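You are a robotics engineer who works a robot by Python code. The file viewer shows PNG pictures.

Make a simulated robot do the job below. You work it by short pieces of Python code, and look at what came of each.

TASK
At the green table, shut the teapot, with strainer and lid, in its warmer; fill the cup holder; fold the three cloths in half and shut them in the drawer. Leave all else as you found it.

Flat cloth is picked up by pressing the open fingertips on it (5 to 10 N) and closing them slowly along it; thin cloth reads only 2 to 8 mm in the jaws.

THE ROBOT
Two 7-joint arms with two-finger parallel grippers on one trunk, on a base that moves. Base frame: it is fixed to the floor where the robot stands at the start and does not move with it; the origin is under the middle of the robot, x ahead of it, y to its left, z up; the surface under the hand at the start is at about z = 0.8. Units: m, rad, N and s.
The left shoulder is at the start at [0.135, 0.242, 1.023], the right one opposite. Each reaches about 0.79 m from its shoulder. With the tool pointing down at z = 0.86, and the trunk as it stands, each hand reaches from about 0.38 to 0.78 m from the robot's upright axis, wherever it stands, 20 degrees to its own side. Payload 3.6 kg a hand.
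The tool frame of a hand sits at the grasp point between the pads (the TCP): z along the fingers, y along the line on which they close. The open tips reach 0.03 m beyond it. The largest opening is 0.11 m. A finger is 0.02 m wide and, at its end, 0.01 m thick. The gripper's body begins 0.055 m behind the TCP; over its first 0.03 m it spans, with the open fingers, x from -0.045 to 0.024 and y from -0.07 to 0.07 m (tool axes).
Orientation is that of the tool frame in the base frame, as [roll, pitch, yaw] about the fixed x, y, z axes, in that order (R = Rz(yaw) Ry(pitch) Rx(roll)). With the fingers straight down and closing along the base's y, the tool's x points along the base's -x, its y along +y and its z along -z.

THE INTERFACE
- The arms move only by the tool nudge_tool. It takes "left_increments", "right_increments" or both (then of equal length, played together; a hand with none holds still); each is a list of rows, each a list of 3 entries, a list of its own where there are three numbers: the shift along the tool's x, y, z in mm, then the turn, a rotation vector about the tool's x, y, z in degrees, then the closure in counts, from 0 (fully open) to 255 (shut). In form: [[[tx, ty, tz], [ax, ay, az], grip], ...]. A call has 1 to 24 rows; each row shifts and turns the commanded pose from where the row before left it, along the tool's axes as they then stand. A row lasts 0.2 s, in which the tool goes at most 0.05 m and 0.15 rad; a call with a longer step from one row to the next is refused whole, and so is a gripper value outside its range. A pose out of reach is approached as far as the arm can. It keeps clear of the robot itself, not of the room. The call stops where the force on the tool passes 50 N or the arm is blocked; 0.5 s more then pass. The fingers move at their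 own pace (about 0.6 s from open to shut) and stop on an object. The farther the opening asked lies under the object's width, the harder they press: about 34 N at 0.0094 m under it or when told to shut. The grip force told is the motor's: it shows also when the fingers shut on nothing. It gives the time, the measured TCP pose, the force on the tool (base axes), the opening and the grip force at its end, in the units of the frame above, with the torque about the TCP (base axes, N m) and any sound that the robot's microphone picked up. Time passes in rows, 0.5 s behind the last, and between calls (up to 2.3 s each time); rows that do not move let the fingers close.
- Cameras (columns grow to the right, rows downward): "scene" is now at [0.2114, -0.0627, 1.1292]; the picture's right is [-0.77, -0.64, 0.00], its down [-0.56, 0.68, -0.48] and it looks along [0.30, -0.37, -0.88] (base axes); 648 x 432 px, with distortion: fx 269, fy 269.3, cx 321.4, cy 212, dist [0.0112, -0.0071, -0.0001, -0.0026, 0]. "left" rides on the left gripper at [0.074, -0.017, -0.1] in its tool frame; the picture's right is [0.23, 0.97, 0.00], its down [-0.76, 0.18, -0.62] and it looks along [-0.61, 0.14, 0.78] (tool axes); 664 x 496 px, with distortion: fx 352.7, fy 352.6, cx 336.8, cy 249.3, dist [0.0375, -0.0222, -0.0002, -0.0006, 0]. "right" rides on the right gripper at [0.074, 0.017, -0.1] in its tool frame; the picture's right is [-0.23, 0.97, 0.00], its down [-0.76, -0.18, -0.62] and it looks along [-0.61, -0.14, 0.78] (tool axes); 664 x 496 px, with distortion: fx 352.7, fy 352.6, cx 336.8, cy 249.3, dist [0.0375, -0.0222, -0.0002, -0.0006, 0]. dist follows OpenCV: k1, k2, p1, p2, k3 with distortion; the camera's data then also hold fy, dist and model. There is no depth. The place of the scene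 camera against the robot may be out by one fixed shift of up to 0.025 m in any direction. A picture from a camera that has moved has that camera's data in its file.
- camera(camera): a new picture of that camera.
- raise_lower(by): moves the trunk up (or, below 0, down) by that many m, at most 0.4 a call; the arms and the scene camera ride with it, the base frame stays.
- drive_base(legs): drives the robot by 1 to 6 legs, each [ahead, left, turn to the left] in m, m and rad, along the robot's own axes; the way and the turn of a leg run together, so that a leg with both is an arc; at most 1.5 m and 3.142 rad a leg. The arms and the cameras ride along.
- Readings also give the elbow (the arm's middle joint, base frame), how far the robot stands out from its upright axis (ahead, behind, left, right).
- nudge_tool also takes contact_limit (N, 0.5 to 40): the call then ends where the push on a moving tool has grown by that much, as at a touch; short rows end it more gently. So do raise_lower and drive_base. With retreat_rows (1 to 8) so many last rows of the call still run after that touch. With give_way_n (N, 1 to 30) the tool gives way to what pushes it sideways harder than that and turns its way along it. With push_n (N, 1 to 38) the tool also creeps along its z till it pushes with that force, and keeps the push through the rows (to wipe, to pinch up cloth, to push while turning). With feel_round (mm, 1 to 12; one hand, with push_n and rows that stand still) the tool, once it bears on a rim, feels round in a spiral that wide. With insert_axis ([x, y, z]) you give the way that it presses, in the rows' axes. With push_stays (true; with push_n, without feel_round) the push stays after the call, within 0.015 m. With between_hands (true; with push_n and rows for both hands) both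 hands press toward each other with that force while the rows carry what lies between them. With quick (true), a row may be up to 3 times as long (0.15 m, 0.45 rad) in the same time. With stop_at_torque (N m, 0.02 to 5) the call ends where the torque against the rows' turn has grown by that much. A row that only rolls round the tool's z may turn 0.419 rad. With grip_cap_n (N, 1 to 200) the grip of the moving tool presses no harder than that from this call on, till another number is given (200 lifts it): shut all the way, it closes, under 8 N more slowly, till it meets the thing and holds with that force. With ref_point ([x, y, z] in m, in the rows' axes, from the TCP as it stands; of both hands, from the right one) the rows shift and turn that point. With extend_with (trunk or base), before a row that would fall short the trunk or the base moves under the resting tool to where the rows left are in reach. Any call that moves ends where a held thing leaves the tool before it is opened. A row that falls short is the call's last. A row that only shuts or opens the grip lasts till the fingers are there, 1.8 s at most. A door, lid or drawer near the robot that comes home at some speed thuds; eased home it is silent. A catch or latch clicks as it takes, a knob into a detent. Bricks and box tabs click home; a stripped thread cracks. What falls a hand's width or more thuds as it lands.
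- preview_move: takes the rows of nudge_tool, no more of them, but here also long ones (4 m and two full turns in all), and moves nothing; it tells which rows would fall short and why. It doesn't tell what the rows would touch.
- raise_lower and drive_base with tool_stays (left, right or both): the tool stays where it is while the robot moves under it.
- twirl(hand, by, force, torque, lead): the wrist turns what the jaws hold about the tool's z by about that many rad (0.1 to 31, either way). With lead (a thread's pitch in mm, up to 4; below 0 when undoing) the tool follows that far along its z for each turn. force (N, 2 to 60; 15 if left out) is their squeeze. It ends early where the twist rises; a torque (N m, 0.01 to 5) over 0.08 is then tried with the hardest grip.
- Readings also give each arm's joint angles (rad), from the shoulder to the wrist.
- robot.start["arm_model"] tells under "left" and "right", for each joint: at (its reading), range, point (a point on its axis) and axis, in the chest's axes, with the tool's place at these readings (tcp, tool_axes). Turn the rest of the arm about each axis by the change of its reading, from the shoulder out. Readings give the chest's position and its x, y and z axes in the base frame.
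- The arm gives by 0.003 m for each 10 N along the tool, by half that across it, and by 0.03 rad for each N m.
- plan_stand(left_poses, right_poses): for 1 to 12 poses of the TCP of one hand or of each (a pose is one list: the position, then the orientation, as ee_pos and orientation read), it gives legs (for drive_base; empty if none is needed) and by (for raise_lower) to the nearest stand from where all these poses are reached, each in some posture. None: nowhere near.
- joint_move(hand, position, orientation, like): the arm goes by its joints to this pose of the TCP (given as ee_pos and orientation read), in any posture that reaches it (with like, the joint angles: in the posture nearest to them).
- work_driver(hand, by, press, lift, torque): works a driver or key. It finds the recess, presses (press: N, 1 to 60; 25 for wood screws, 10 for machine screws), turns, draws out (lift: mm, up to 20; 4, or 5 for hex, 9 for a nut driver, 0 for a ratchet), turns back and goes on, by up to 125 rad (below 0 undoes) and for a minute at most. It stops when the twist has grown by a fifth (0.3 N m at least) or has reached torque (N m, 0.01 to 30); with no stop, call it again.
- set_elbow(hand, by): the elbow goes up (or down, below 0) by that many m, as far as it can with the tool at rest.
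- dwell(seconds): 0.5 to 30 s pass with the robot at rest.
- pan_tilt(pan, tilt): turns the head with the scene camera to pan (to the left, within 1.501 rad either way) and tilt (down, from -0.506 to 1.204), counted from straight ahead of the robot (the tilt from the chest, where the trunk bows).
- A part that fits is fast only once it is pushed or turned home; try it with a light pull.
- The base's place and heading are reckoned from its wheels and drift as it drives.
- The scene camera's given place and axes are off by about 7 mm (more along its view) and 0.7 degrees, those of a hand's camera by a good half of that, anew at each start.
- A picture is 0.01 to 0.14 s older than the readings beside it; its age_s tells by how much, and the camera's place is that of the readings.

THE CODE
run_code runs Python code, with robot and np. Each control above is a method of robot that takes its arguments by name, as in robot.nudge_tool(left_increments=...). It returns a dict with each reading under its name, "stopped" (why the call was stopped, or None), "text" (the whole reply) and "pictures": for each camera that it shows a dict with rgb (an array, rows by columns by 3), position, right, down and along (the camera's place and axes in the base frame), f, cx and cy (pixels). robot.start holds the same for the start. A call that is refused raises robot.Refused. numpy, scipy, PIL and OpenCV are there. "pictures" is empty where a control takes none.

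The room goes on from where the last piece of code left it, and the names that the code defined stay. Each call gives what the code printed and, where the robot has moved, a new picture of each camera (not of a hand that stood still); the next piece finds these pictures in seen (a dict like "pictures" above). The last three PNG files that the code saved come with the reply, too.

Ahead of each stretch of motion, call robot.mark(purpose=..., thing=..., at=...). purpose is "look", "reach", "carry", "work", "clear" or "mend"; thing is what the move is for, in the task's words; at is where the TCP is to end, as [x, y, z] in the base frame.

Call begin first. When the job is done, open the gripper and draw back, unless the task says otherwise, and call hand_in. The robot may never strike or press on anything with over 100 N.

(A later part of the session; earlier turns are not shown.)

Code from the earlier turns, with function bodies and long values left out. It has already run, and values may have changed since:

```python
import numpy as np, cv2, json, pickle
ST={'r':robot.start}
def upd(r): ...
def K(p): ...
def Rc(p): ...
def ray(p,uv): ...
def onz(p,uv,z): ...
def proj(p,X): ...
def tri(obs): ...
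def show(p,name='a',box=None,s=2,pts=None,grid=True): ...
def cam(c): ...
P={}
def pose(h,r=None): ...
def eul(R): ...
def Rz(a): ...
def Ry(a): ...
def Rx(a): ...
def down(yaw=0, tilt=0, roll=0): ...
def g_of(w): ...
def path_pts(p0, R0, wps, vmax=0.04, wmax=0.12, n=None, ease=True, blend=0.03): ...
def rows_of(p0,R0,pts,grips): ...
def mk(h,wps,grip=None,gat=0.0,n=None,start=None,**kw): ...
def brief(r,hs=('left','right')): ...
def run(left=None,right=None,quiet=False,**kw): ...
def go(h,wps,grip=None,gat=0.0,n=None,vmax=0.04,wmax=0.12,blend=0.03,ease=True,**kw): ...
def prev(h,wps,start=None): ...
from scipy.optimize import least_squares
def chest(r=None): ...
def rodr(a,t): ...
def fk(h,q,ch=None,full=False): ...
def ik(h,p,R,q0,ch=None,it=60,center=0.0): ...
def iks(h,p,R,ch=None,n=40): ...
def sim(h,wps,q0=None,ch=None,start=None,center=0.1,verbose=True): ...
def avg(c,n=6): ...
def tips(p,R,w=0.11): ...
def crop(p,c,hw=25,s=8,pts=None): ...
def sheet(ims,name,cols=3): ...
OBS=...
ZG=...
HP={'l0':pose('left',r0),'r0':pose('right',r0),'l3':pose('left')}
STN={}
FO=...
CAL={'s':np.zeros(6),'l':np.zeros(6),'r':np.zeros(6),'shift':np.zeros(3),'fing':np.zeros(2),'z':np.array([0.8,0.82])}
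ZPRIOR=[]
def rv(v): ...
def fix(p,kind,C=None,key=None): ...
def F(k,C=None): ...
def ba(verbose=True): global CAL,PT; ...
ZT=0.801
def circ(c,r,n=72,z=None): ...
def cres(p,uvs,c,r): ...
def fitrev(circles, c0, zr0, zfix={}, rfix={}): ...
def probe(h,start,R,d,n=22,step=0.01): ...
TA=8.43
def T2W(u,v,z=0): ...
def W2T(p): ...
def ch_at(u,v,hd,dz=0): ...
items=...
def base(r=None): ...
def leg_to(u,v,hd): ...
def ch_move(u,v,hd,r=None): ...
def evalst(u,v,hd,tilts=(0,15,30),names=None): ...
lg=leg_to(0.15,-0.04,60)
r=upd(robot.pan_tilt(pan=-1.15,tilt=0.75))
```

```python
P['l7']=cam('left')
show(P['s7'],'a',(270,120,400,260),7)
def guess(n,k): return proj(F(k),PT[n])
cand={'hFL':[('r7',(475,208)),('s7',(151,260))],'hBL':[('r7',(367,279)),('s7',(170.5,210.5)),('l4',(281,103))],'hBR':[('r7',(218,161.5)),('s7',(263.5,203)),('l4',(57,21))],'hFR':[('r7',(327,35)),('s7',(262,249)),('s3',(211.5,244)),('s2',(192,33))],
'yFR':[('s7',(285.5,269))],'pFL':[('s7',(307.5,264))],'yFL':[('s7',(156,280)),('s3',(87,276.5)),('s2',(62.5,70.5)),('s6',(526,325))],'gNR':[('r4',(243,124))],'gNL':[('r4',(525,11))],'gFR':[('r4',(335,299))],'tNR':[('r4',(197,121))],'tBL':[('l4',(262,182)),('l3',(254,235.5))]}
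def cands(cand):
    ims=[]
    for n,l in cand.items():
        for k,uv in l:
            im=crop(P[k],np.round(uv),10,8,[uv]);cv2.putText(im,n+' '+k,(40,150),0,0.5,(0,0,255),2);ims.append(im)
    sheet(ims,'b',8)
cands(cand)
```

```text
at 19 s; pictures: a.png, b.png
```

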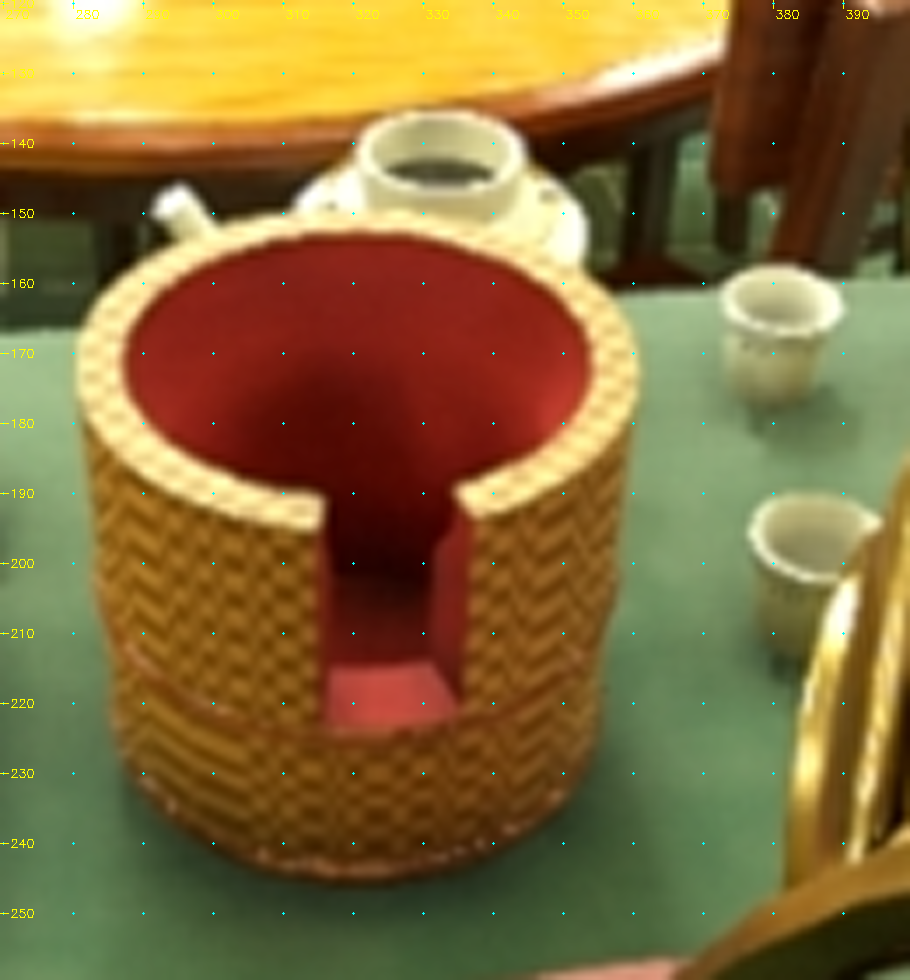

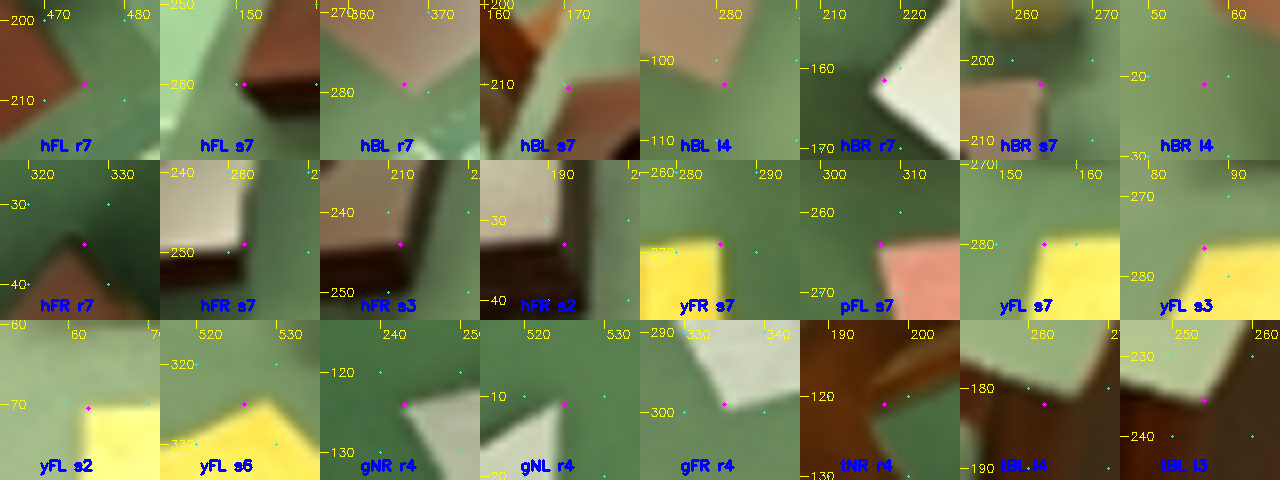

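```python
def addobs(d):
    for n,l in d.items():
        for k,uv in l:
            OBS.setdefault(n,[]);OBS[n]=[o for o in OBS[n] if o[0]!=k]+[(k,uv)]
addobs({'hFL':[('r7',(475,208)),('s7',(150.5,260))],'hBL':[('r7',(368,280.3)),('s7',(170.3,209.8)),('l4',(281,103.3))],'hBR':[('r7',(216.3,162.7)),('s7',(263.7,202.5))],'hFR':[('r7',(325.3,34.7)),('s7',(261.7,249.3)),('s3',(211.8,244)),('s2',(191.3,32.3))],
'yFR':[('s7',(285.5,268.2))],'pFL':[('s7',(307,263.7))],'yFL':[('s7',(155,279.2)),('s3',(86.5,276.2)),('s2',(62,70.2)),('s6',(529,324.3))],'gNR':[('r4',(243,124))],'gNL':[('r4',(524.3,10.5))],'gFR':[('r4',(335,300))],'tNR':[('r4',(194.5,121))],'tBL':[('l4',(265.5,181.5)),('l3',(253.7,235.7))],
'slotL':[('s3',(264.5,178.7)),('s7',(315.3,195.3))],'slotR':[('s3',(289.3,176.7)),('s7',(337.3,193.5))]})
ZG.update(hFR='holder',yFL='cloth',tBL='table')
ba()
S7,R7,L4,S3,L3=F('s7'),F('r7'),F('l4'),F('s3'),F('l3')
print('pot neck',fitrev([[(S3,[(285,139.5),(309,139.5),(297,134.5),(289,136),(305,136)]),(S7,[(320.3,141.5),(344.7,141.5),(332.5,135.2),(332.5,147.5),(324,137),(341,137)])]],(.93,.05),[(.92,.03)]))
print('spout',tri([(S7,(294,148)),(R7,(16,220))]))
print('warmer',fitrev([[(S3,[(232.3,162),(319,157),(280,142.5),(264.5,178.7),(289.3,176.7),(245,149.5),(240,173),(310,170)]),(S7,[(280.3,171),(361,172),(321,149.5),(315.3,195.3),(337.3,193.5),(290,187),(352,186.5)])],[(S3,[(278,241.7),(255,236),(305,234.5),(246,227.5),(316,223)]),(S7,[(320,245.7),(300,241),(345,240)])],[(S3,[(240,161),(311.3,157),(280,145),(266.5,174.3),(287,173),(250,171),(255,149),(300,147.5)]),(S7,[(287,171),(354,171),(321,152.5),(316,190.3),(334.3,189)])]],(.77,.08),[(.96,.08),(.8,.08),(.96,.07)],{1:ZT,2:'0'}))
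```

```text
s [ 0.0031  0.0001 -0.0116  0.0006  0.0007 -0.0037] sd [0.0008 0.0007 0.0006 0.0015 0.0011 0.0007]
l [-0.0022 -0.0012 -0.0013 -0.0125  0.0039 -0.0031] sd [0.0006 0.0008 0.0008 0.0032 0.0031 0.002 ]
r [-0.0001 -0.001   0.0039  0.0014  0.0012 -0.0046] sd [0.0006 0.0008 0.0008 0.003  0.0036 0.0021]
shift [ 0.0066 -0.007  -0.0111] sd [0.0012 0.0013 0.0017]
fing [ 0.0002 -0.0008] sd [0.0002 0.001 ]
z [0.8008 0.82  ] sd [0.0018 0.0019]
h_l0 [-0.0012  0.003   0.0017] sd [0.0012 0.0012 0.0013]
h_r0 [0.0002 0.0008 0.0005] sd [0.0011 0.0013 0.0011]
h_l3 [-0.0005 -0.0021 -0.0025] sd [0.0012 0.0014 0.0013]
h_l4 [-0.0015 -0.0007 -0.0012] sd [0.0017 0.0014 0.0017]
h_r4 [0.0003 0.0007 0.0004] sd [0.0011 0.0013 0.0012]
h_r7 [ 0.0028 -0.0012  0.0011] sd [0.0014 0.0012 0.0013]
st_1 [ 0.0011  0.0004 -0.0021] sd [0.001  0.0018 0.0026]
gFL [ 0.6748 -0.1909  0.8026]
gFR [ 0.7057 -0.4373  0.8025]
pFR [ 0.6634 -0.1457  0.8026]
gNR [ 0.4539 -0.4659  0.803 ]
gNL [ 0.4226 -0.2194  0.8023]
yFR [0.6207 0.146  0.8025]
pFL [0.6323 0.1018 0.8024]
hFL [0.6237 0.4154 0.82  ]
hBL [0.7718 0.4376 0.8201]
hBR [0.8033 0.2205 0.82  ]
tNR [ 0.4429 -0.5093  0.8015]
hFR [0.6551 0.1986 0.8199]
yFL [0.5901 0.3958 0.8035]
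tBL [0.9537 0.4869 0.8009]
slotL [0.6748 0.0857 0.951 ]
slotR [0.6823 0.0451 0.9506]
cost 50.813253642568974 [('gFR', 's3', array([-1.1,  0.5])), ('hBL', 's3', array([1.3, 0.1])), ('fing', 'l3', array([-0.5,  1.1])), ('fing', 'r0', array([ 0.1, -1. ])), ('fing', 'r0', array([-0.2,  1. ])), ('fing', 's2', array([ 0. , -1.6])), ('fing', 's0', array([ 0.8, -1.5])), ('fing', 's1', array([2.2, 0.3])), ('fing', 's2', array([1. , 0.7])), ('fing', 's3', array([1.4, 0.8]))]
pot neck (array([0.917 , 0.0504]), array([[0.9297, 0.0304]]), np.float64(0.23999784752336611))
spout (array([0.9044, 0.1481, 0.9151]), [array([-0.2,  0.2]), array([-1.5,  0.1])])
warmer (array([0.7615, 0.078 ]), array([[0.9485, 0.0828],
       [0.801 , 0.0795],
       [0.9485, 0.0685]]), np.float64(0.4504357034224341))
at 19 s; pictures: none, as the robot has not moved
```

```python
w=[((0.865,0.07,1.04),down(-25,0))]
q,_,_=sim('right',w);prev('right',w)
for y in(-40,-60,-82):
    print(y);q1,_,_=sim('right',[((0.917,0.05,0.942),down(y))],q);q2,_,_=sim('right',[((0.917,0.05,1.11),down(y))],q1);q3,_,_=sim('right',[((0.7615,0.078,1.11),down(y+91))],q2);sim('right',[((0.7615,0.078,0.95),down(y+91))],q3)
```

```text
right err 0.0000 margin 0.34 [ 0.5047  1.9554 -0.4038  1.5054  2.5221 -1.8363  1.974 ] elb [ 0.6772 -0.1501  1.2348]
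every row is in reach
-40
right err 0.0000 margin 0.42 [ 0.5122  1.7283 -0.5005  1.2954  2.2949 -1.7194  2.0403] elb [ 0.7003 -0.1388  1.1664]
right err 0.0001 margin 0.17 [ 0.2009  1.9799 -0.0432  1.0953  2.6881 -2.1223  2.1404] elb [ 0.6849 -0.1148  1.248 ]
right err 0.0001 margin 0.13 [ 0.7009  2.134  -0.3774  1.8522  2.7303 -1.9549  0.9616] elb [ 0.6374 -0.1824  1.2766]
right err 0.0000 margin 0.26 [ 0.8781  1.9438 -0.8669  2.0222  2.2271 -1.5561  0.8981] elb [ 0.6672 -0.1866  1.2097]
-60
right err 0.0000 margin 0.38 [ 0.3747  1.7774 -0.4423  1.2954  2.3384 -1.6433  2.3427] elb [ 0.6995 -0.1346  1.1807]
right err 0.0001 margin 0.14 [ 0.1929  2.0229 -0.1107  1.0952  2.7215 -2.0575  2.4333] elb [ 0.6809 -0.1121  1.2582]
right err 0.0001 margin 0.13 [ 0.6971  2.1391 -0.3787  1.8522  2.7304 -1.9475  1.3039] elb [ 0.6366 -0.1821  1.278 ]
right err 0.0000 margin 0.26 [ 0.8656  1.9477 -0.8596  2.0222  2.2278 -1.548   1.2426] elb [ 0.667  -0.1861  1.2113]
-82
right err 0.0000 margin 0.36 [ 0.1847  1.8837 -0.4221  1.2954  2.4463 -1.4915  2.6204] elb [ 0.697  -0.1215  1.2093]
right err 0.0001 margin 0.08 [ 0.1698  2.0903 -0.2083  1.0952  2.7832 -1.9632  2.7303] elb [ 0.6746 -0.1059  1.2737]
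right err 0.0001 margin 0.10 [ 0.6858  2.1544 -0.3829  1.8521  2.7312 -1.9257  1.6678] elb [ 0.6343 -0.1813  1.2821]
right err 0.0000 margin 0.26 [ 0.8252  1.961  -0.8364  2.0222  2.2304 -1.5209  1.6113] elb [ 0.6662 -0.1842  1.2169]
at 19 s; pictures: scene
```

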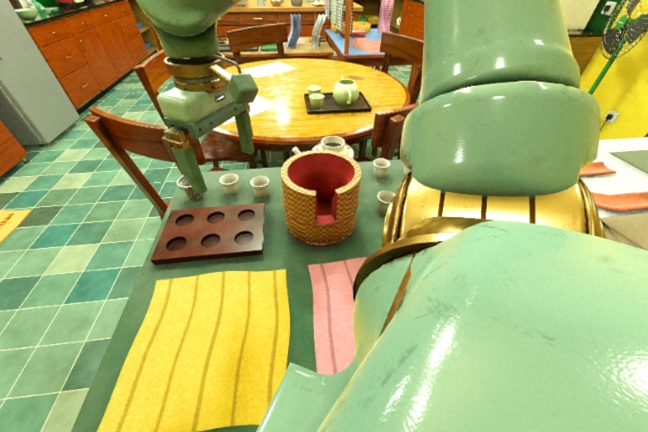

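```python
CUR={'st':1}
def snap(h,k,scene=None,n=4):
    P[k]=avg(h,n);HP[k]=pose(h);STN[k]=CUR['st']
    if scene: P[scene]=avg('scene',n);STN[scene]=CUR['st']
robot.mark(purpose='reach',thing='teapot',at=[0.917,0.05,0.942])
go('right',[((0.865,0.07,1.03),down(-25,0))])
snap('right','r8','s8');show(P['r8'],'a',(0,0,664,370),2)
```

```text
right pos [0.8653, 0.0696, 1.0306] rpy [-3.142, 0.002, 2.703] F [-0.2, -0.3, 0.1] M [0.03, -0.03, 0.0] w 0.11 gf 0.1 elb [0.661, -0.125, 1.2871] q [0.298, 2.149, -0.496, 1.518, 2.639, -1.522, 1.73]
right joints allow a turn about the tool's z of: [1.396, -5.236] | robot x, y, heading: [0.1497, -0.0205, 1.165] | chest position: [0.1796, 0.0475, 1.1298] | t 22.7
at 23 s; pictures: scene, right, a.png
```

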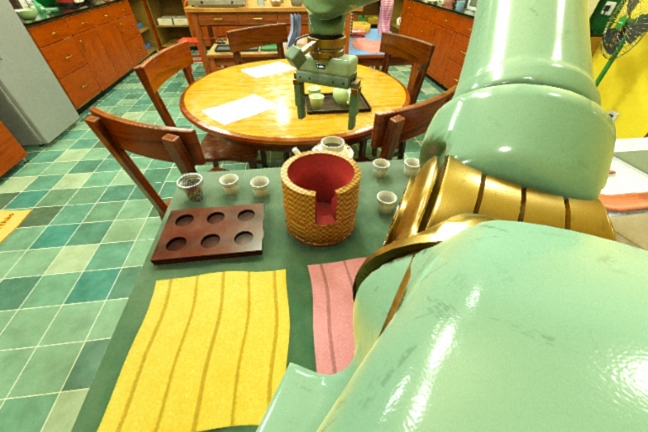

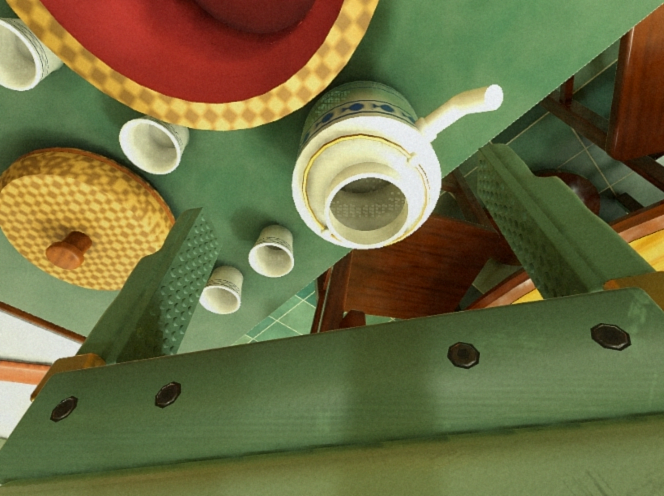

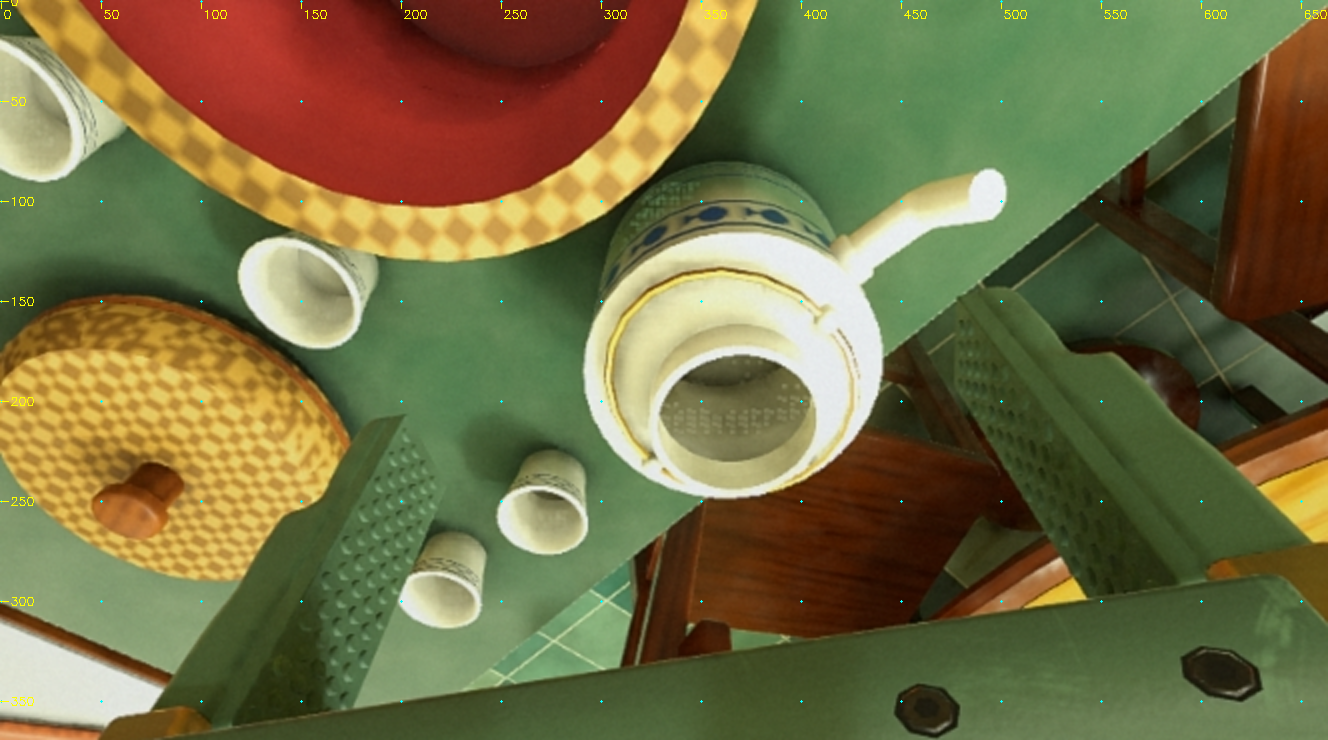

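```python
def showg(p,name,box,s,gam=1.0,pts=None):
    q=dict(p);q['rgb']=((p['rgb']/255.)**gam*255).astype(np.uint8);show(q,name,box,s,pts)
showg(P['r8'],'a',(280,70,510,260),6,2.2)
show(P['s8'],'b',(280,50,380,170),8)
```

```text
at 23 s; pictures: a.png, b.png
```

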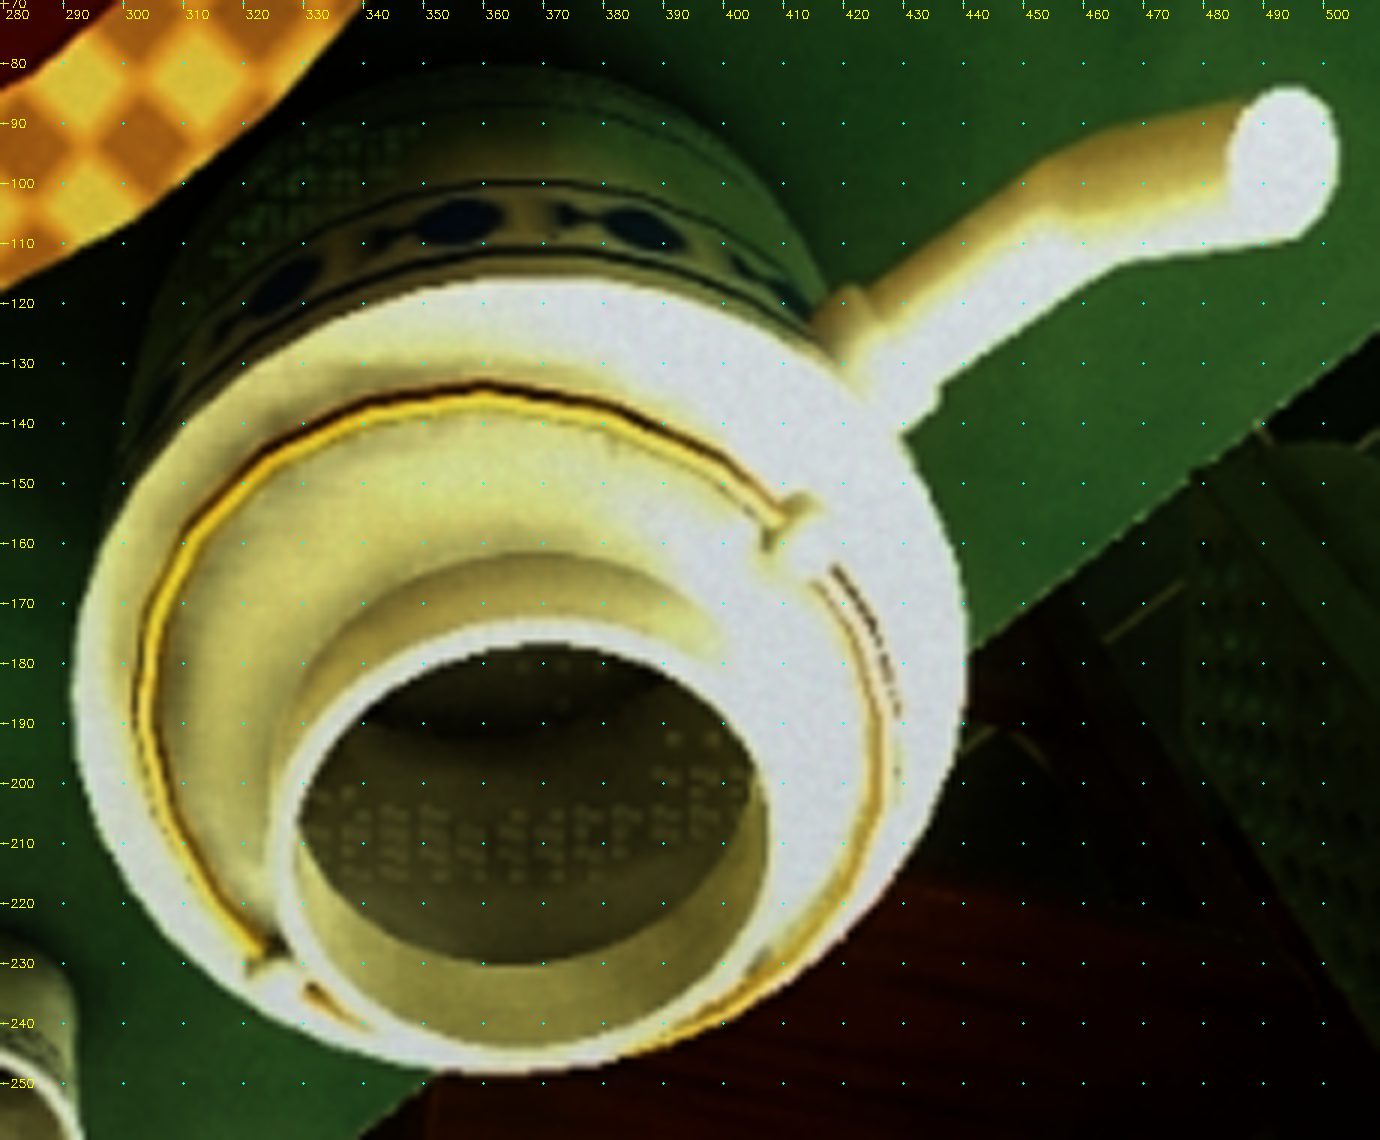

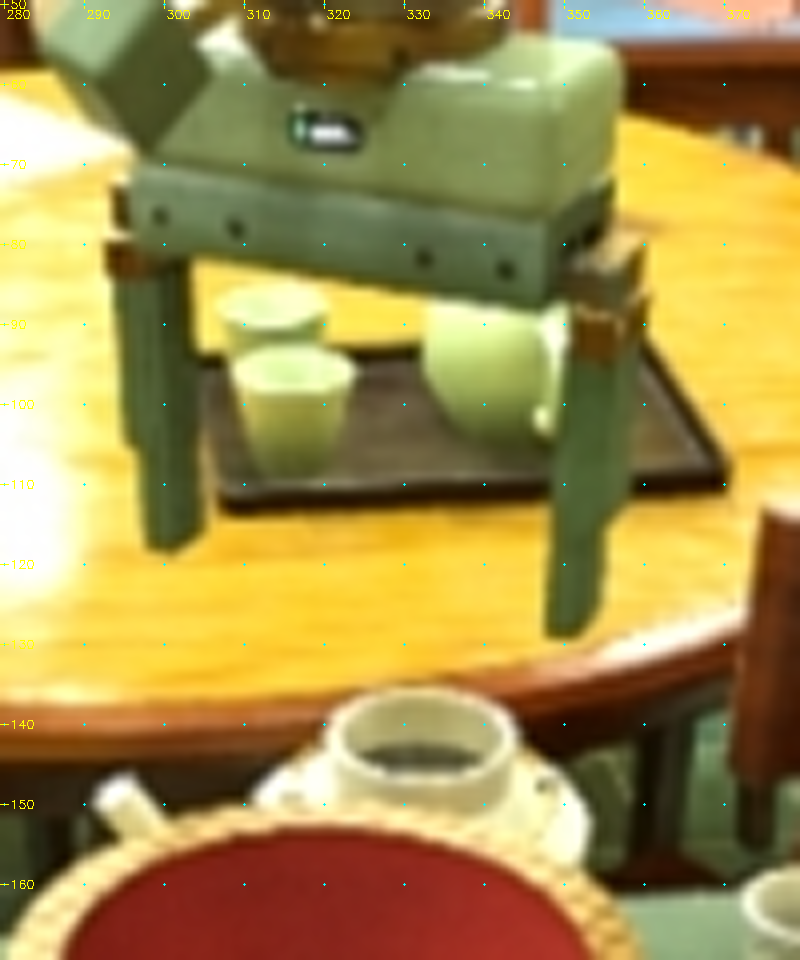

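```python
from scipy.ndimage import map_coordinates
def rays(p,uvs):
    u=cv2.undistortPoints(np.array(uvs,float).reshape(-1,1,2),K(p),np.array(p['dist'],float))[:,0]
    return np.c_[u,np.ones(len(u))]@Rc(p).T
def cres(p,uvs,c,r):
    uvs=np.array(uvs,float).reshape(-1,2);d=rays(p,uvs);o=np.array(p['position']);X=o+d*((c[2]-o[2])/d[:,2])[:,None]
    a=np.arctan2(X[:,1]-c[1],X[:,0]-c[0]);pt=lambda a:np.c_[c[0]+r*np.cos(a),c[1]+r*np.sin(a),np.full(len(a),c[2])]
    U=proj(p,pt(a)).reshape(-1,2);t=proj(p,pt(a+.01)).reshape(-1,2)-U;t/=np.linalg.norm(t,axis=1)[:,None];e=uvs-U
    return list(t[:,0]*e[:,1]-t[:,1]*e[:,0])
def edges(p,c,r,a0=0,a1=360,n=16,w=3,pol=0,thr=6):
    # pol>0: brighter outside; returns edge pixels near the projected circle
    im=p['rgb'].astype(float);a=np.radians(np.linspace(a0,a1,n,endpoint=(a1-a0)<360));pt=lambda a,r:np.c_[c[0]+r*np.cos(a),c[1]+r*np.sin(a),np.full(len(a),c[2])]
    U=proj(p,pt(a,r));t=proj(p,pt(a+.01,r))-U;t/=np.linalg.norm(t,axis=1)[:,None];N=np.c_[-t[:,1],t[:,0]];N*=np.sign(np.sum(N*(proj(p,pt(a,r*1.05))-U),1))[:,None]
    s=np.arange(-w-.5,w+.51,.125);out=[]
    for u,nn,tt in zip(U,N,t):
        if not(2<u[0]<im.shape[1]-3 and 2<u[1]<im.shape[0]-3): continue
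        prof=np.mean([[map_coordinates(im[...,k],(u+tt*j+s[:,None]*nn)[:,::-1].T,order=1) for k in range(3)] for j in(-1,0,1)],0)
        g=prof[:,8:]-prof[:,:-8];g=np.linalg.norm(g,axis=0)/1.7 if pol==0 else pol*g.mean(0)
        g=np.convolve(g,np.ones(5)/5,'same');i=g.argmax()
        if g[i]>thr and 2<i<len(g)-3: out.append(u+s[4:-4][i]*nn)
    return np.array(out)
CIRC={}
def ba(verbose=True,only=None):
    global CAL,PT
    sig={'s':np.array([.004,.004,.007,.008,.008,.008]),'l':np.array([.0025,.0025,.004,.005,.005,.005]),'r':np.array([.0025,.0025,.004,.005,.005,.005]),'shift':np.ones(3)*.012,'fing':np.array([.0015,.001]),'z':np.array([.05,.05])}
    for k in HP: sig['h_'+k]=np.ones(3)*.002
    for s in set(STN.values()):
        if s: sig['st_%s'%s]=np.array([.01,.01,.012])
    mu={k:np.zeros(len(v)) for k,v in sig.items()};mu['z']=np.array([.8,.82])
    names=list(OBS);x0=[]
    for k in sig: x0+=list(CAL.get(k,mu[k]))
    for n in names: x0+=list(PT[n] if n in PT else tri([(F(k),uv) for k,uv in OBS[n]])[0])
    for n in CIRC: x0+=list(CIRC[n]['x'])
    def unpack(x):
        C={};i=0
        for k in sig: C[k]=x[i:i+len(sig[k])];i+=len(sig[k])
        j=i+3*len(names)
        return C,dict(zip(names,x[i:j].reshape(-1,3))),dict(zip(CIRC,x[j:].reshape(-1,4)))
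    def res(x,lab=False):
        C,X,Y=unpack(x);out=[];L=[];cams={}
        def cm(k):
            if k not in cams: cams[k]=F(k,C)
            return cams[k]
        for k in sig: out+=list((C[k]-mu[k])/sig[k])
        for z,s in ZPRIOR: out.append((C['z'][0]-z)/s)
        for n in names:
            for k,uv in OBS[n]:
                e=proj(cm(k),X[n])-uv;out+=list(e/0.5);L.append((n,k,e))
            g=ZG.get(n)
            if g: out.append((X[n][2]-{'cloth':C['z'][0]+.002,'table':C['z'][0],'holder':C['z'][1]}[g])/(.001 if g!='holder' else .0003))
        for n,d in CIRC.items():
            for k,uvs in d['obs'].items():
                e=np.array(cres(cm(k),uvs,Y[n][:3],Y[n][3]));out+=list(e/(0.4*max(1,np.sqrt(len(e)/5))));L.append((n,k,np.array([np.sqrt(np.mean(e**2))*1.5])))
            if 'z' in d: out.append((Y[n][2]-{'table':C['z'][0],'holder':C['z'][1]}[d['z']])/.0003)
            if 'same' in d:
                for i in d['same'][1]: out.append((Y[n][i]-Y[d['same'][0]][i])/.0002)
        for k,hk,(sx,sy),uv,w,s in FO:
            p,R=HP[hk];Z=p+C['h_'+hk]+R@np.array([sx*(.009+C['fing'][0]),sy*w/2,.03+C['fing'][1]])
            st=STN.get(hk,0)
            if st: d=C['st_%s'%st];Z=rv([0,0,d[2]])@Z+np.r_[d[:2],0]
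            e=proj(cm(k),Z)-uv;out+=list(e/s);L.append(('fing',k,e))
        return L if lab else np.array(out)
    s=least_squares(res,np.array(x0),x_scale=0.003,loss='soft_l1',f_scale=2,max_nfev=12)
    CAL,PT,Y=unpack(s.x)
    for n in Y: CIRC[n]['x']=Y[n]
    if verbose:
        for k in CAL: print(k,CAL[k],end='; ')
        print()
        for n in PT:
            if only and n in only: print(n,PT[n])
        for n in Y: print(n,Y[n])
        print('cost',s.cost,[(a,b,e.round(1)) for a,b,e in res(s.x,True) if np.abs(e).max()>1.0 and a!='fing'])
FO+=[('s8','r8',(1,1),(301,118.7),.11,.7),('s8','r8',(-1,1),(305,115.5),.11,1),('s8','r8',(1,-1),(347.7,129),.11,.7)]
addobs({'spout':[('r8',(493.3,96.5)),('s8',(293.8,148.2))],'wknob':[('s3',(412.3,178.5)),('s0',(105,24))]})
R8=F('r8')
CIRC['neck']=dict(x=np.array([.917,.05,.93,.03]),obs={'s3':[(285,139.5),(309,139.5),(297,134.5),(289,136),(305,136)],'s8':[(320,141.5),(344.3,141.5),(332.5,135.2),(332.5,147.5),(324,137),(341,137)],'r8':[(370,172.2),(345,178),(330,191),(325,210),(395,178),(365,248.3)]})
CIRC['neckin']=dict(x=np.array([.917,.05,.93,.027]),obs={'r8':[(370,176.7),(345,183),(329,207),(335,231),(365,244),(395,233),(407.7,208),(397,185)]},same=('neck',(0,1,2)))
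CIRC['shoulder']=dict(x=np.array([.917,.05,.9,.056]),obs={'r8':[(370,115.7),(330,125),(303,148),(291.5,185),(305,222),(330,240.5),(440.7,177),(430,143),(400,121),(430,214)],'s8':[(353.2,154),(311.7,149.5)]},same=('neck',(0,1)))
CIRC['wout']=dict(x=np.array([.7615,.078,.9485,.083]),obs={'s3':[(232.3,162),(319,157),(280,142.5),(264.5,178.7),(289.3,176.7),(245,149.5),(240,173),(310,170)],'s7':[(280.3,171),(361,172),(321,149.5),(315.3,195.3),(337.3,193.5),(290,187),(352,186.5)],'r8':edges(R8,(.7615,.078,.9485),.083,-80,60,12,8),'r7':edges(F('r7'),(.7615,.078,.9485),.083,30,120,10,8)})
CIRC['win']=dict(x=np.array([.7615,.078,.9485,.0685]),obs={'s3':[(240,161),(311.3,157),(280,145),(266.5,174.3),(287,173),(250,171),(255,149),(300,147.5)],'s7':[(287,171),(354,171),(321,152.5),(316,190.3),(334.3,189)],'r8':edges(R8,(.7615,.078,.9485),.0685,-80,60,12,9,1),'r7':edges(F('r7'),(.7615,.078,.9485),.0685,30,120,10,9,1)},same=('wout',(0,1,2)))
ba(only=['spout','wknob','slotL','slotR'])
def overlay(k,name,box=None,s=2,extra=None):
    p=F(k);pts=[proj(p,circ(d['x'][:3],d['x'][3])) for d in CIRC.values()]
    if extra is not None: pts.append(proj(p,extra).reshape(-1,2))
    show(p,name,box,s,np.vstack(pts))
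overlay('r8','a',(0,0,664,370));overlay('r7','b',(0,0,300,250),3)
```

```text
s [ 0.0031  0.0002 -0.0116  0.0007  0.0007 -0.0038]; l [-0.0021 -0.0011 -0.0014 -0.0124  0.0038 -0.0031]; r [ 0.0001 -0.001   0.0038  0.0012  0.0002 -0.0043]; shift [ 0.0067 -0.007  -0.0112]; fing [ 0.0003 -0.0009]; z [0.8007 0.82  ]; h_l0 [-0.0011  0.003   0.0016]; h_r0 [0.0003 0.001  0.0004]; h_l3 [-0.0005 -0.0022 -0.0025]; h_l4 [-0.0015 -0.0007 -0.0012]; h_r4 [0.0004 0.0009 0.0003]; h_r7 [ 0.0024 -0.0016  0.0017]; h_r8 [-0.0004 -0.0004 -0.    ]; st_1 [ 0.0008  0.0007 -0.0027]; 
slotL [0.6748 0.0856 0.9509]
slotR [0.6822 0.0451 0.9505]
spout [0.9089 0.147  0.9128]
wknob [ 0.8338 -0.2248  0.867 ]
neck [0.9196 0.0511 0.9294 0.0294]
neckin [0.9194 0.0511 0.9293 0.0261]
shoulder [0.9196 0.0512 0.8996 0.0534]
wout [0.7585 0.0772 0.9498 0.0815]
win [0.758  0.0773 0.95   0.0683]
cost 173.53850838703403 [('gFR', 's3', array([-1. ,  0.5])), ('hBL', 's3', array([ 1.3, -0. ])), ('tNR', 's0', array([1.1, 0.6])), ('neck', 'r8', array([1.1])), ('shoulder', 's8', array([1.3])), ('wout', 'r8', array([7.6]))]
at 23 s; pictures: a.png, b.png
```

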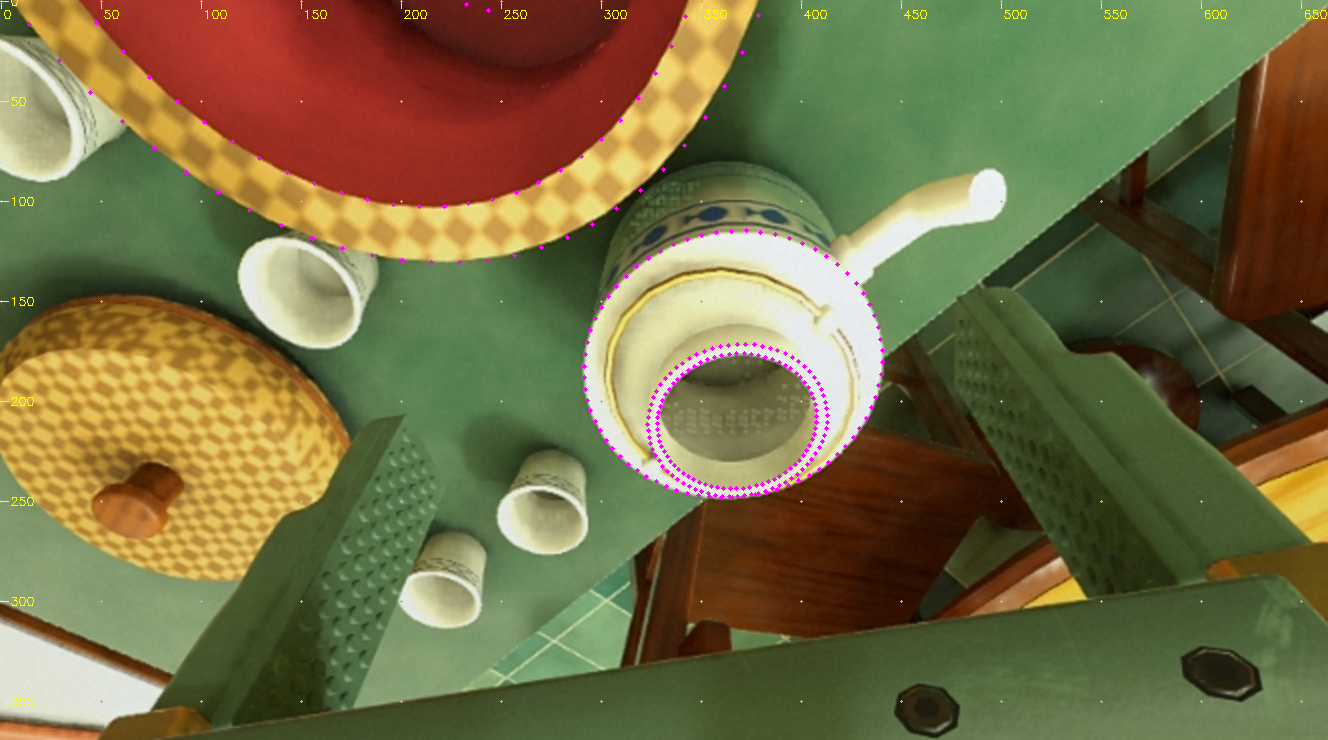

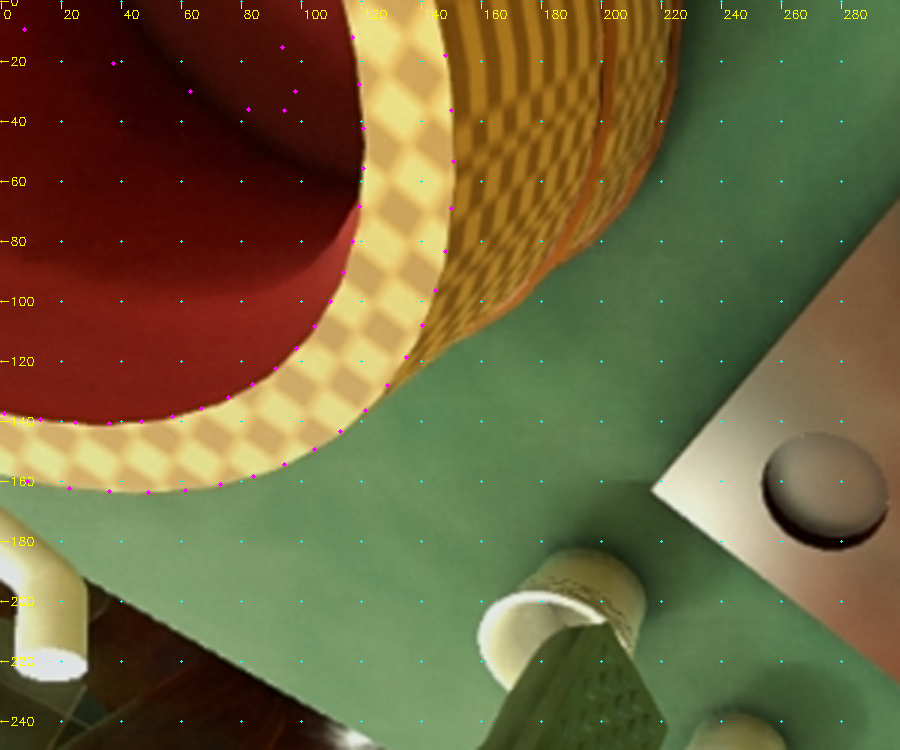

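```python
def redo(n,k,a0,a1,cnt=12,w=2.5,pol=0):
    x=CIRC[n]['x'];CIRC[n]['obs'][k]=edges(F(k),x[:3],x[3],a0,a1,cnt,w,pol)
redo('wout','r8',-70,55);redo('wout','r7',35,120);redo('win','r8',-70,55,pol=1)
CIRC['neck']['obs']['r8']=[(370,172.2),(345,178.3),(330,191.5),(324.5,208),(395,178),(365,248.3)]
ba(only=['spout','wknob','slotL','slotR'])
R8=F('r8');R7=F('r7');S7=F('s7')
def fitzr(p,uvs,c,z=None,r=None,x0=(.9,.04)):
    f=lambda x:np.r_[cres(p,uvs,(c[0],c[1],z if z else x[0]),r if r else x[1]),1e-3*(x-x0)]
    s=least_squares(f,x0,x_scale=.002);return s.x,np.abs(s.fun).max()
c=CIRC['neck']['x'];print('neck base',fitzr(R8,[(367,161.2),(345,166.5),(333,175),(388,165.5)],c,r=c[3]))
print('neck inner base',fitzr(R8,[(365,230.3),(340,223),(390,223.5)],c,r=CIRC['neckin']['x'][3]))
print('wire',fitzr(R8,[(360,136),(325,145),(304,185),(321,226),(425.5,195),(400,147.5),(395,240)],c))
print('pot foot',fitzr(R8,[(365,80.5),(340,86),(395,90),(410,107)],c,z=ZT+.002))
w=CIRC['wout']['x']
showg(P['r8'],'a',(60,0,400,130),4,0.5);showg(P['r7'],'b',(0,0,160,170),5,0.5);showg(P['s7'],'c',(275,140,365,250),8,0.5)
```

```text
s [ 0.0032  0.0002 -0.0115  0.0005  0.0007 -0.0037]; l [-0.0021 -0.0012 -0.0013 -0.0124  0.0037 -0.0032]; r [ 0.0006 -0.0011  0.0038 -0.0001 -0.0025 -0.0052]; shift [ 0.0069 -0.0071 -0.0116]; fing [ 0.0002 -0.0008]; z [0.7999 0.8195]; h_l0 [-0.0009  0.0028  0.0011]; h_r0 [0.0004 0.0009 0.0001]; h_l3 [-0.0003 -0.0024 -0.0028]; h_l4 [-0.0015 -0.0009 -0.0012]; h_r4 [ 0.0004  0.0011 -0.    ]; h_r7 [ 0.0021 -0.0017  0.0012]; h_r8 [-0.0002  0.0004  0.0017]; st_1 [ 0.0011  0.0004 -0.002 ]; 
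slotL [0.6755 0.0855 0.9501]
slotR [0.6829 0.0449 0.9497]
spout [0.9104 0.1482 0.912 ]
wknob [ 0.8341 -0.2251  0.8665]
neck [0.9225 0.0507 0.9269 0.0301]
neckin [0.9223 0.0506 0.9268 0.0267]
shoulder [0.9226 0.0507 0.896  0.0546]
wout [0.7582 0.0771 0.9498 0.0816]
win [0.7582 0.0771 0.9498 0.0684]
cost 74.47226938862966 [('gFR', 's3', array([-1.1,  0.4])), ('hBL', 's3', array([ 1.2, -0. ])), ('tNR', 's0', array([1.1, 0.6]))]
neck base (array([0.9108, 0.04  ]), np.float64(1.1850807129103378))
neck inner base (array([0.9104, 0.04  ]), np.float64(0.6905043392986057))
wire (array([0.9039, 0.0444]), np.float64(4.917080701727029))
pot foot (array([0.9   , 0.0532]), np.float64(1.1667695782419096))
at 23 s; pictures: a.png, b.png, c.png
```

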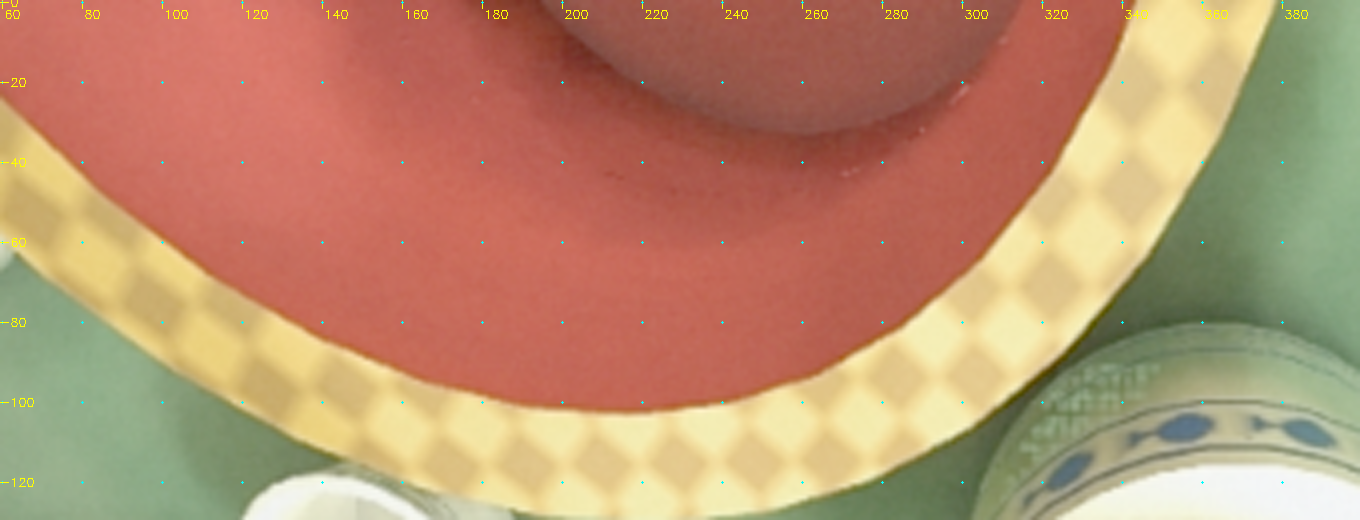

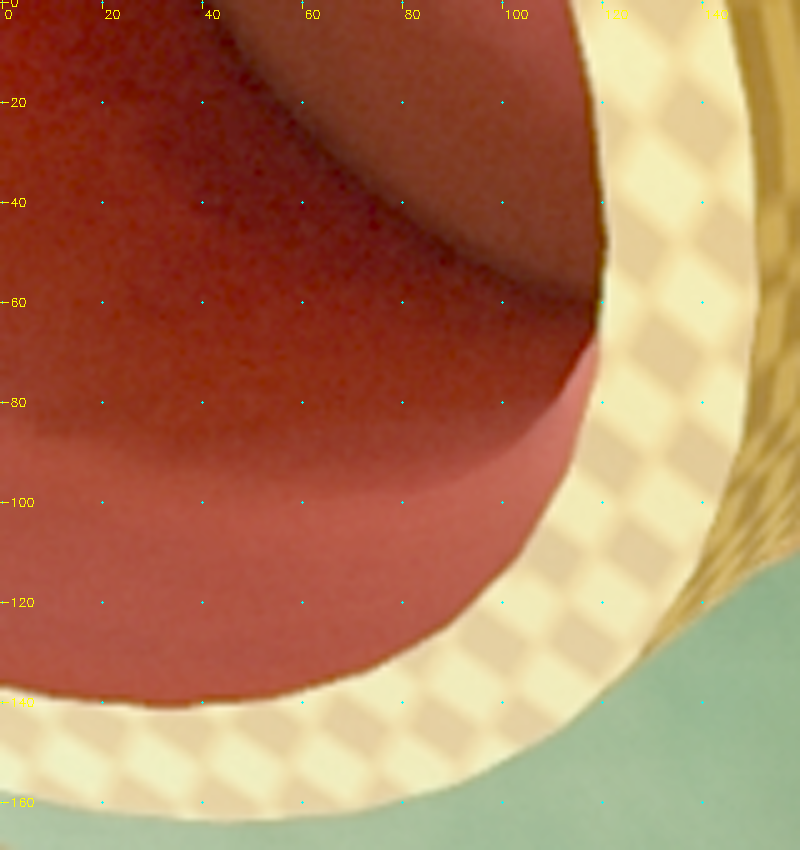

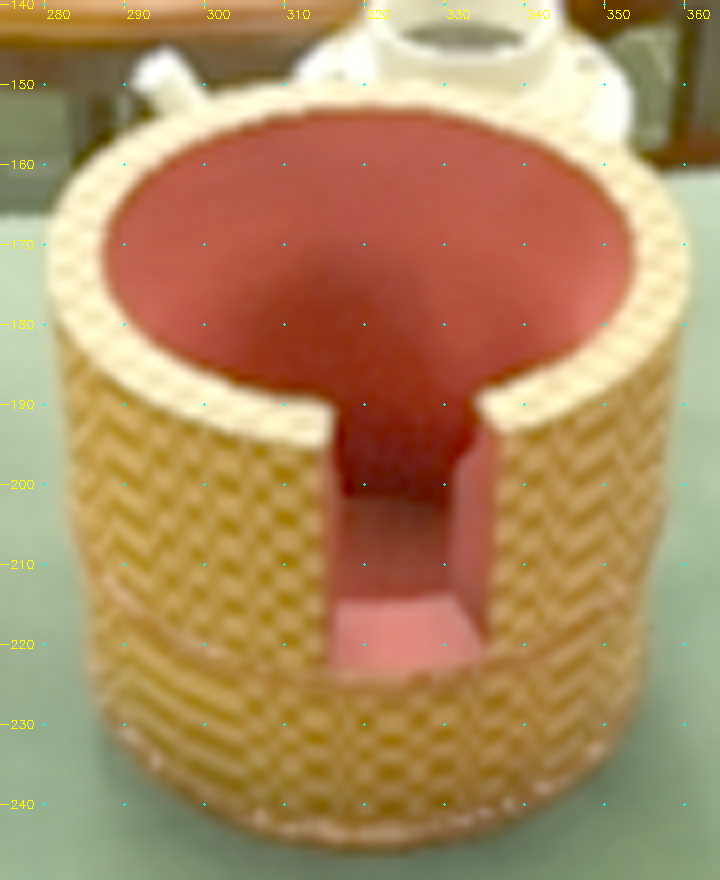

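```python
def fit2(obs,c,x0):
    f=lambda x:np.concatenate([cres(p,u,(c[0],c[1],x[0]),x[1]) for p,u in obs]);s=least_squares(f,x0,x_scale=.002);return s.x,np.abs(s.fun).max()
print('floor',fit2([(R8,[(200,5),(230,26),(260,33),(295,24),(312,7)]),(R7,[(50,7),(70,33),(100,54),(118,59)]),(S7,[(320,201.5),(328,202)])],w,(.82,.056)))
print('slot floor inner',tri([(F('s3'),(271,205.5)),(S7,(317,214.7))]),tri([(F('s3'),(287.7,204.7)),(S7,(331.3,213.8))]))
print('slot floor outer',tri([(F('s3'),(269,213)),(S7,(315.5,223.3))]),tri([(F('s3'),(291,212)),(S7,(335.5,222))]))
print('slot top inner',tri([(F('s3'),(266.5,174.3)),(S7,(316,190.3))]),tri([(F('s3'),(287,173)),(S7,(334.3,189))]))
sa=np.degrees(np.arctan2(*(PT['spout']-c[:3])[[1,0]]));m=(PT['slotL']+PT['slotR'])/2;wa=np.degrees(np.arctan2(*(m-w[:3])[[1,0]]))%360;print(sa,wa,wa-sa)
def W2C(X,hk=None):
    # fitted world -> coordinates the robot reports at the present stand
    d=CAL.get('st_%s'%CUR['st'],np.zeros(3));Y=rv([0,0,-d[2]])@(np.array(X[:3])-np.r_[d[:2],0])
    return Y-(CAL['h_'+hk] if hk else 0)
print(W2C(c),W2C(c,'r8'),W2C(w),W2C(w,'r8'))
```

```text
floor (array([0.8115, 0.0577]), np.float64(1.585848203369479))
slot floor inner (array([0.6942, 0.084 , 0.8834]), [array([ 0.5, -0.4]), array([-0.4,  0.4])]) (array([0.7033, 0.0542, 0.8787]), [array([ 0.2, -0.2]), array([-0.2,  0.2])])
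slot floor outer (array([0.6746, 0.0857, 0.8793]), [array([ 0.1, -0.1]), array([-0.1,  0.1])]) (array([0.6809, 0.0459, 0.8774]), [array([ 0.2, -0.2]), array([-0.2,  0.1])])
slot top inner (array([0.6891, 0.0845, 0.9512]), [array([ 0.1, -0.1]), array([-0.1,  0.1])]) (array([0.6956, 0.0502, 0.9502]), [array([-0.1,  0.1]), array([ 0.1, -0.1])])
97.10058935652626 188.54995268405546 91.4493633275292
[0.9213 0.0521 0.9269] [0.9215 0.0517 0.9252] [0.757  0.0782 0.9498] [0.7572 0.0778 0.9481]
at 23 s; pictures: none, as the robot has not moved
```

```python
g=W2C(c,'r8')
go('right',[((g[0]-0.004,g[1]+0.001,0.99),down(-25)),((g[0],g[1],0.962),)],grip=g_of(0.08),vmax=0.03,blend=0.02)
snap('right','r9');overlay('r9','a',(100,0,600,370),2)
```

```text
right pos [0.9215, 0.0523, 0.9619] rpy [-3.142, 0.002, 2.703] F [-0.3, 0.1, -0.1] M [-0.01, -0.05, 0.0] w 0.0799 gf 0.0 elb [0.6952, -0.113, 1.2261] q [0.117, 1.941, -0.389, 1.264, 2.527, -1.499, 1.593]
right joints allow a turn about the tool's z of: [1.571, -4.887] | robot x, y, heading: [0.1497, -0.0205, 1.165] | chest position: [0.1796, 0.0475, 1.1298] | t 24.4
at 24 s; pictures: scene, right, a.png
```

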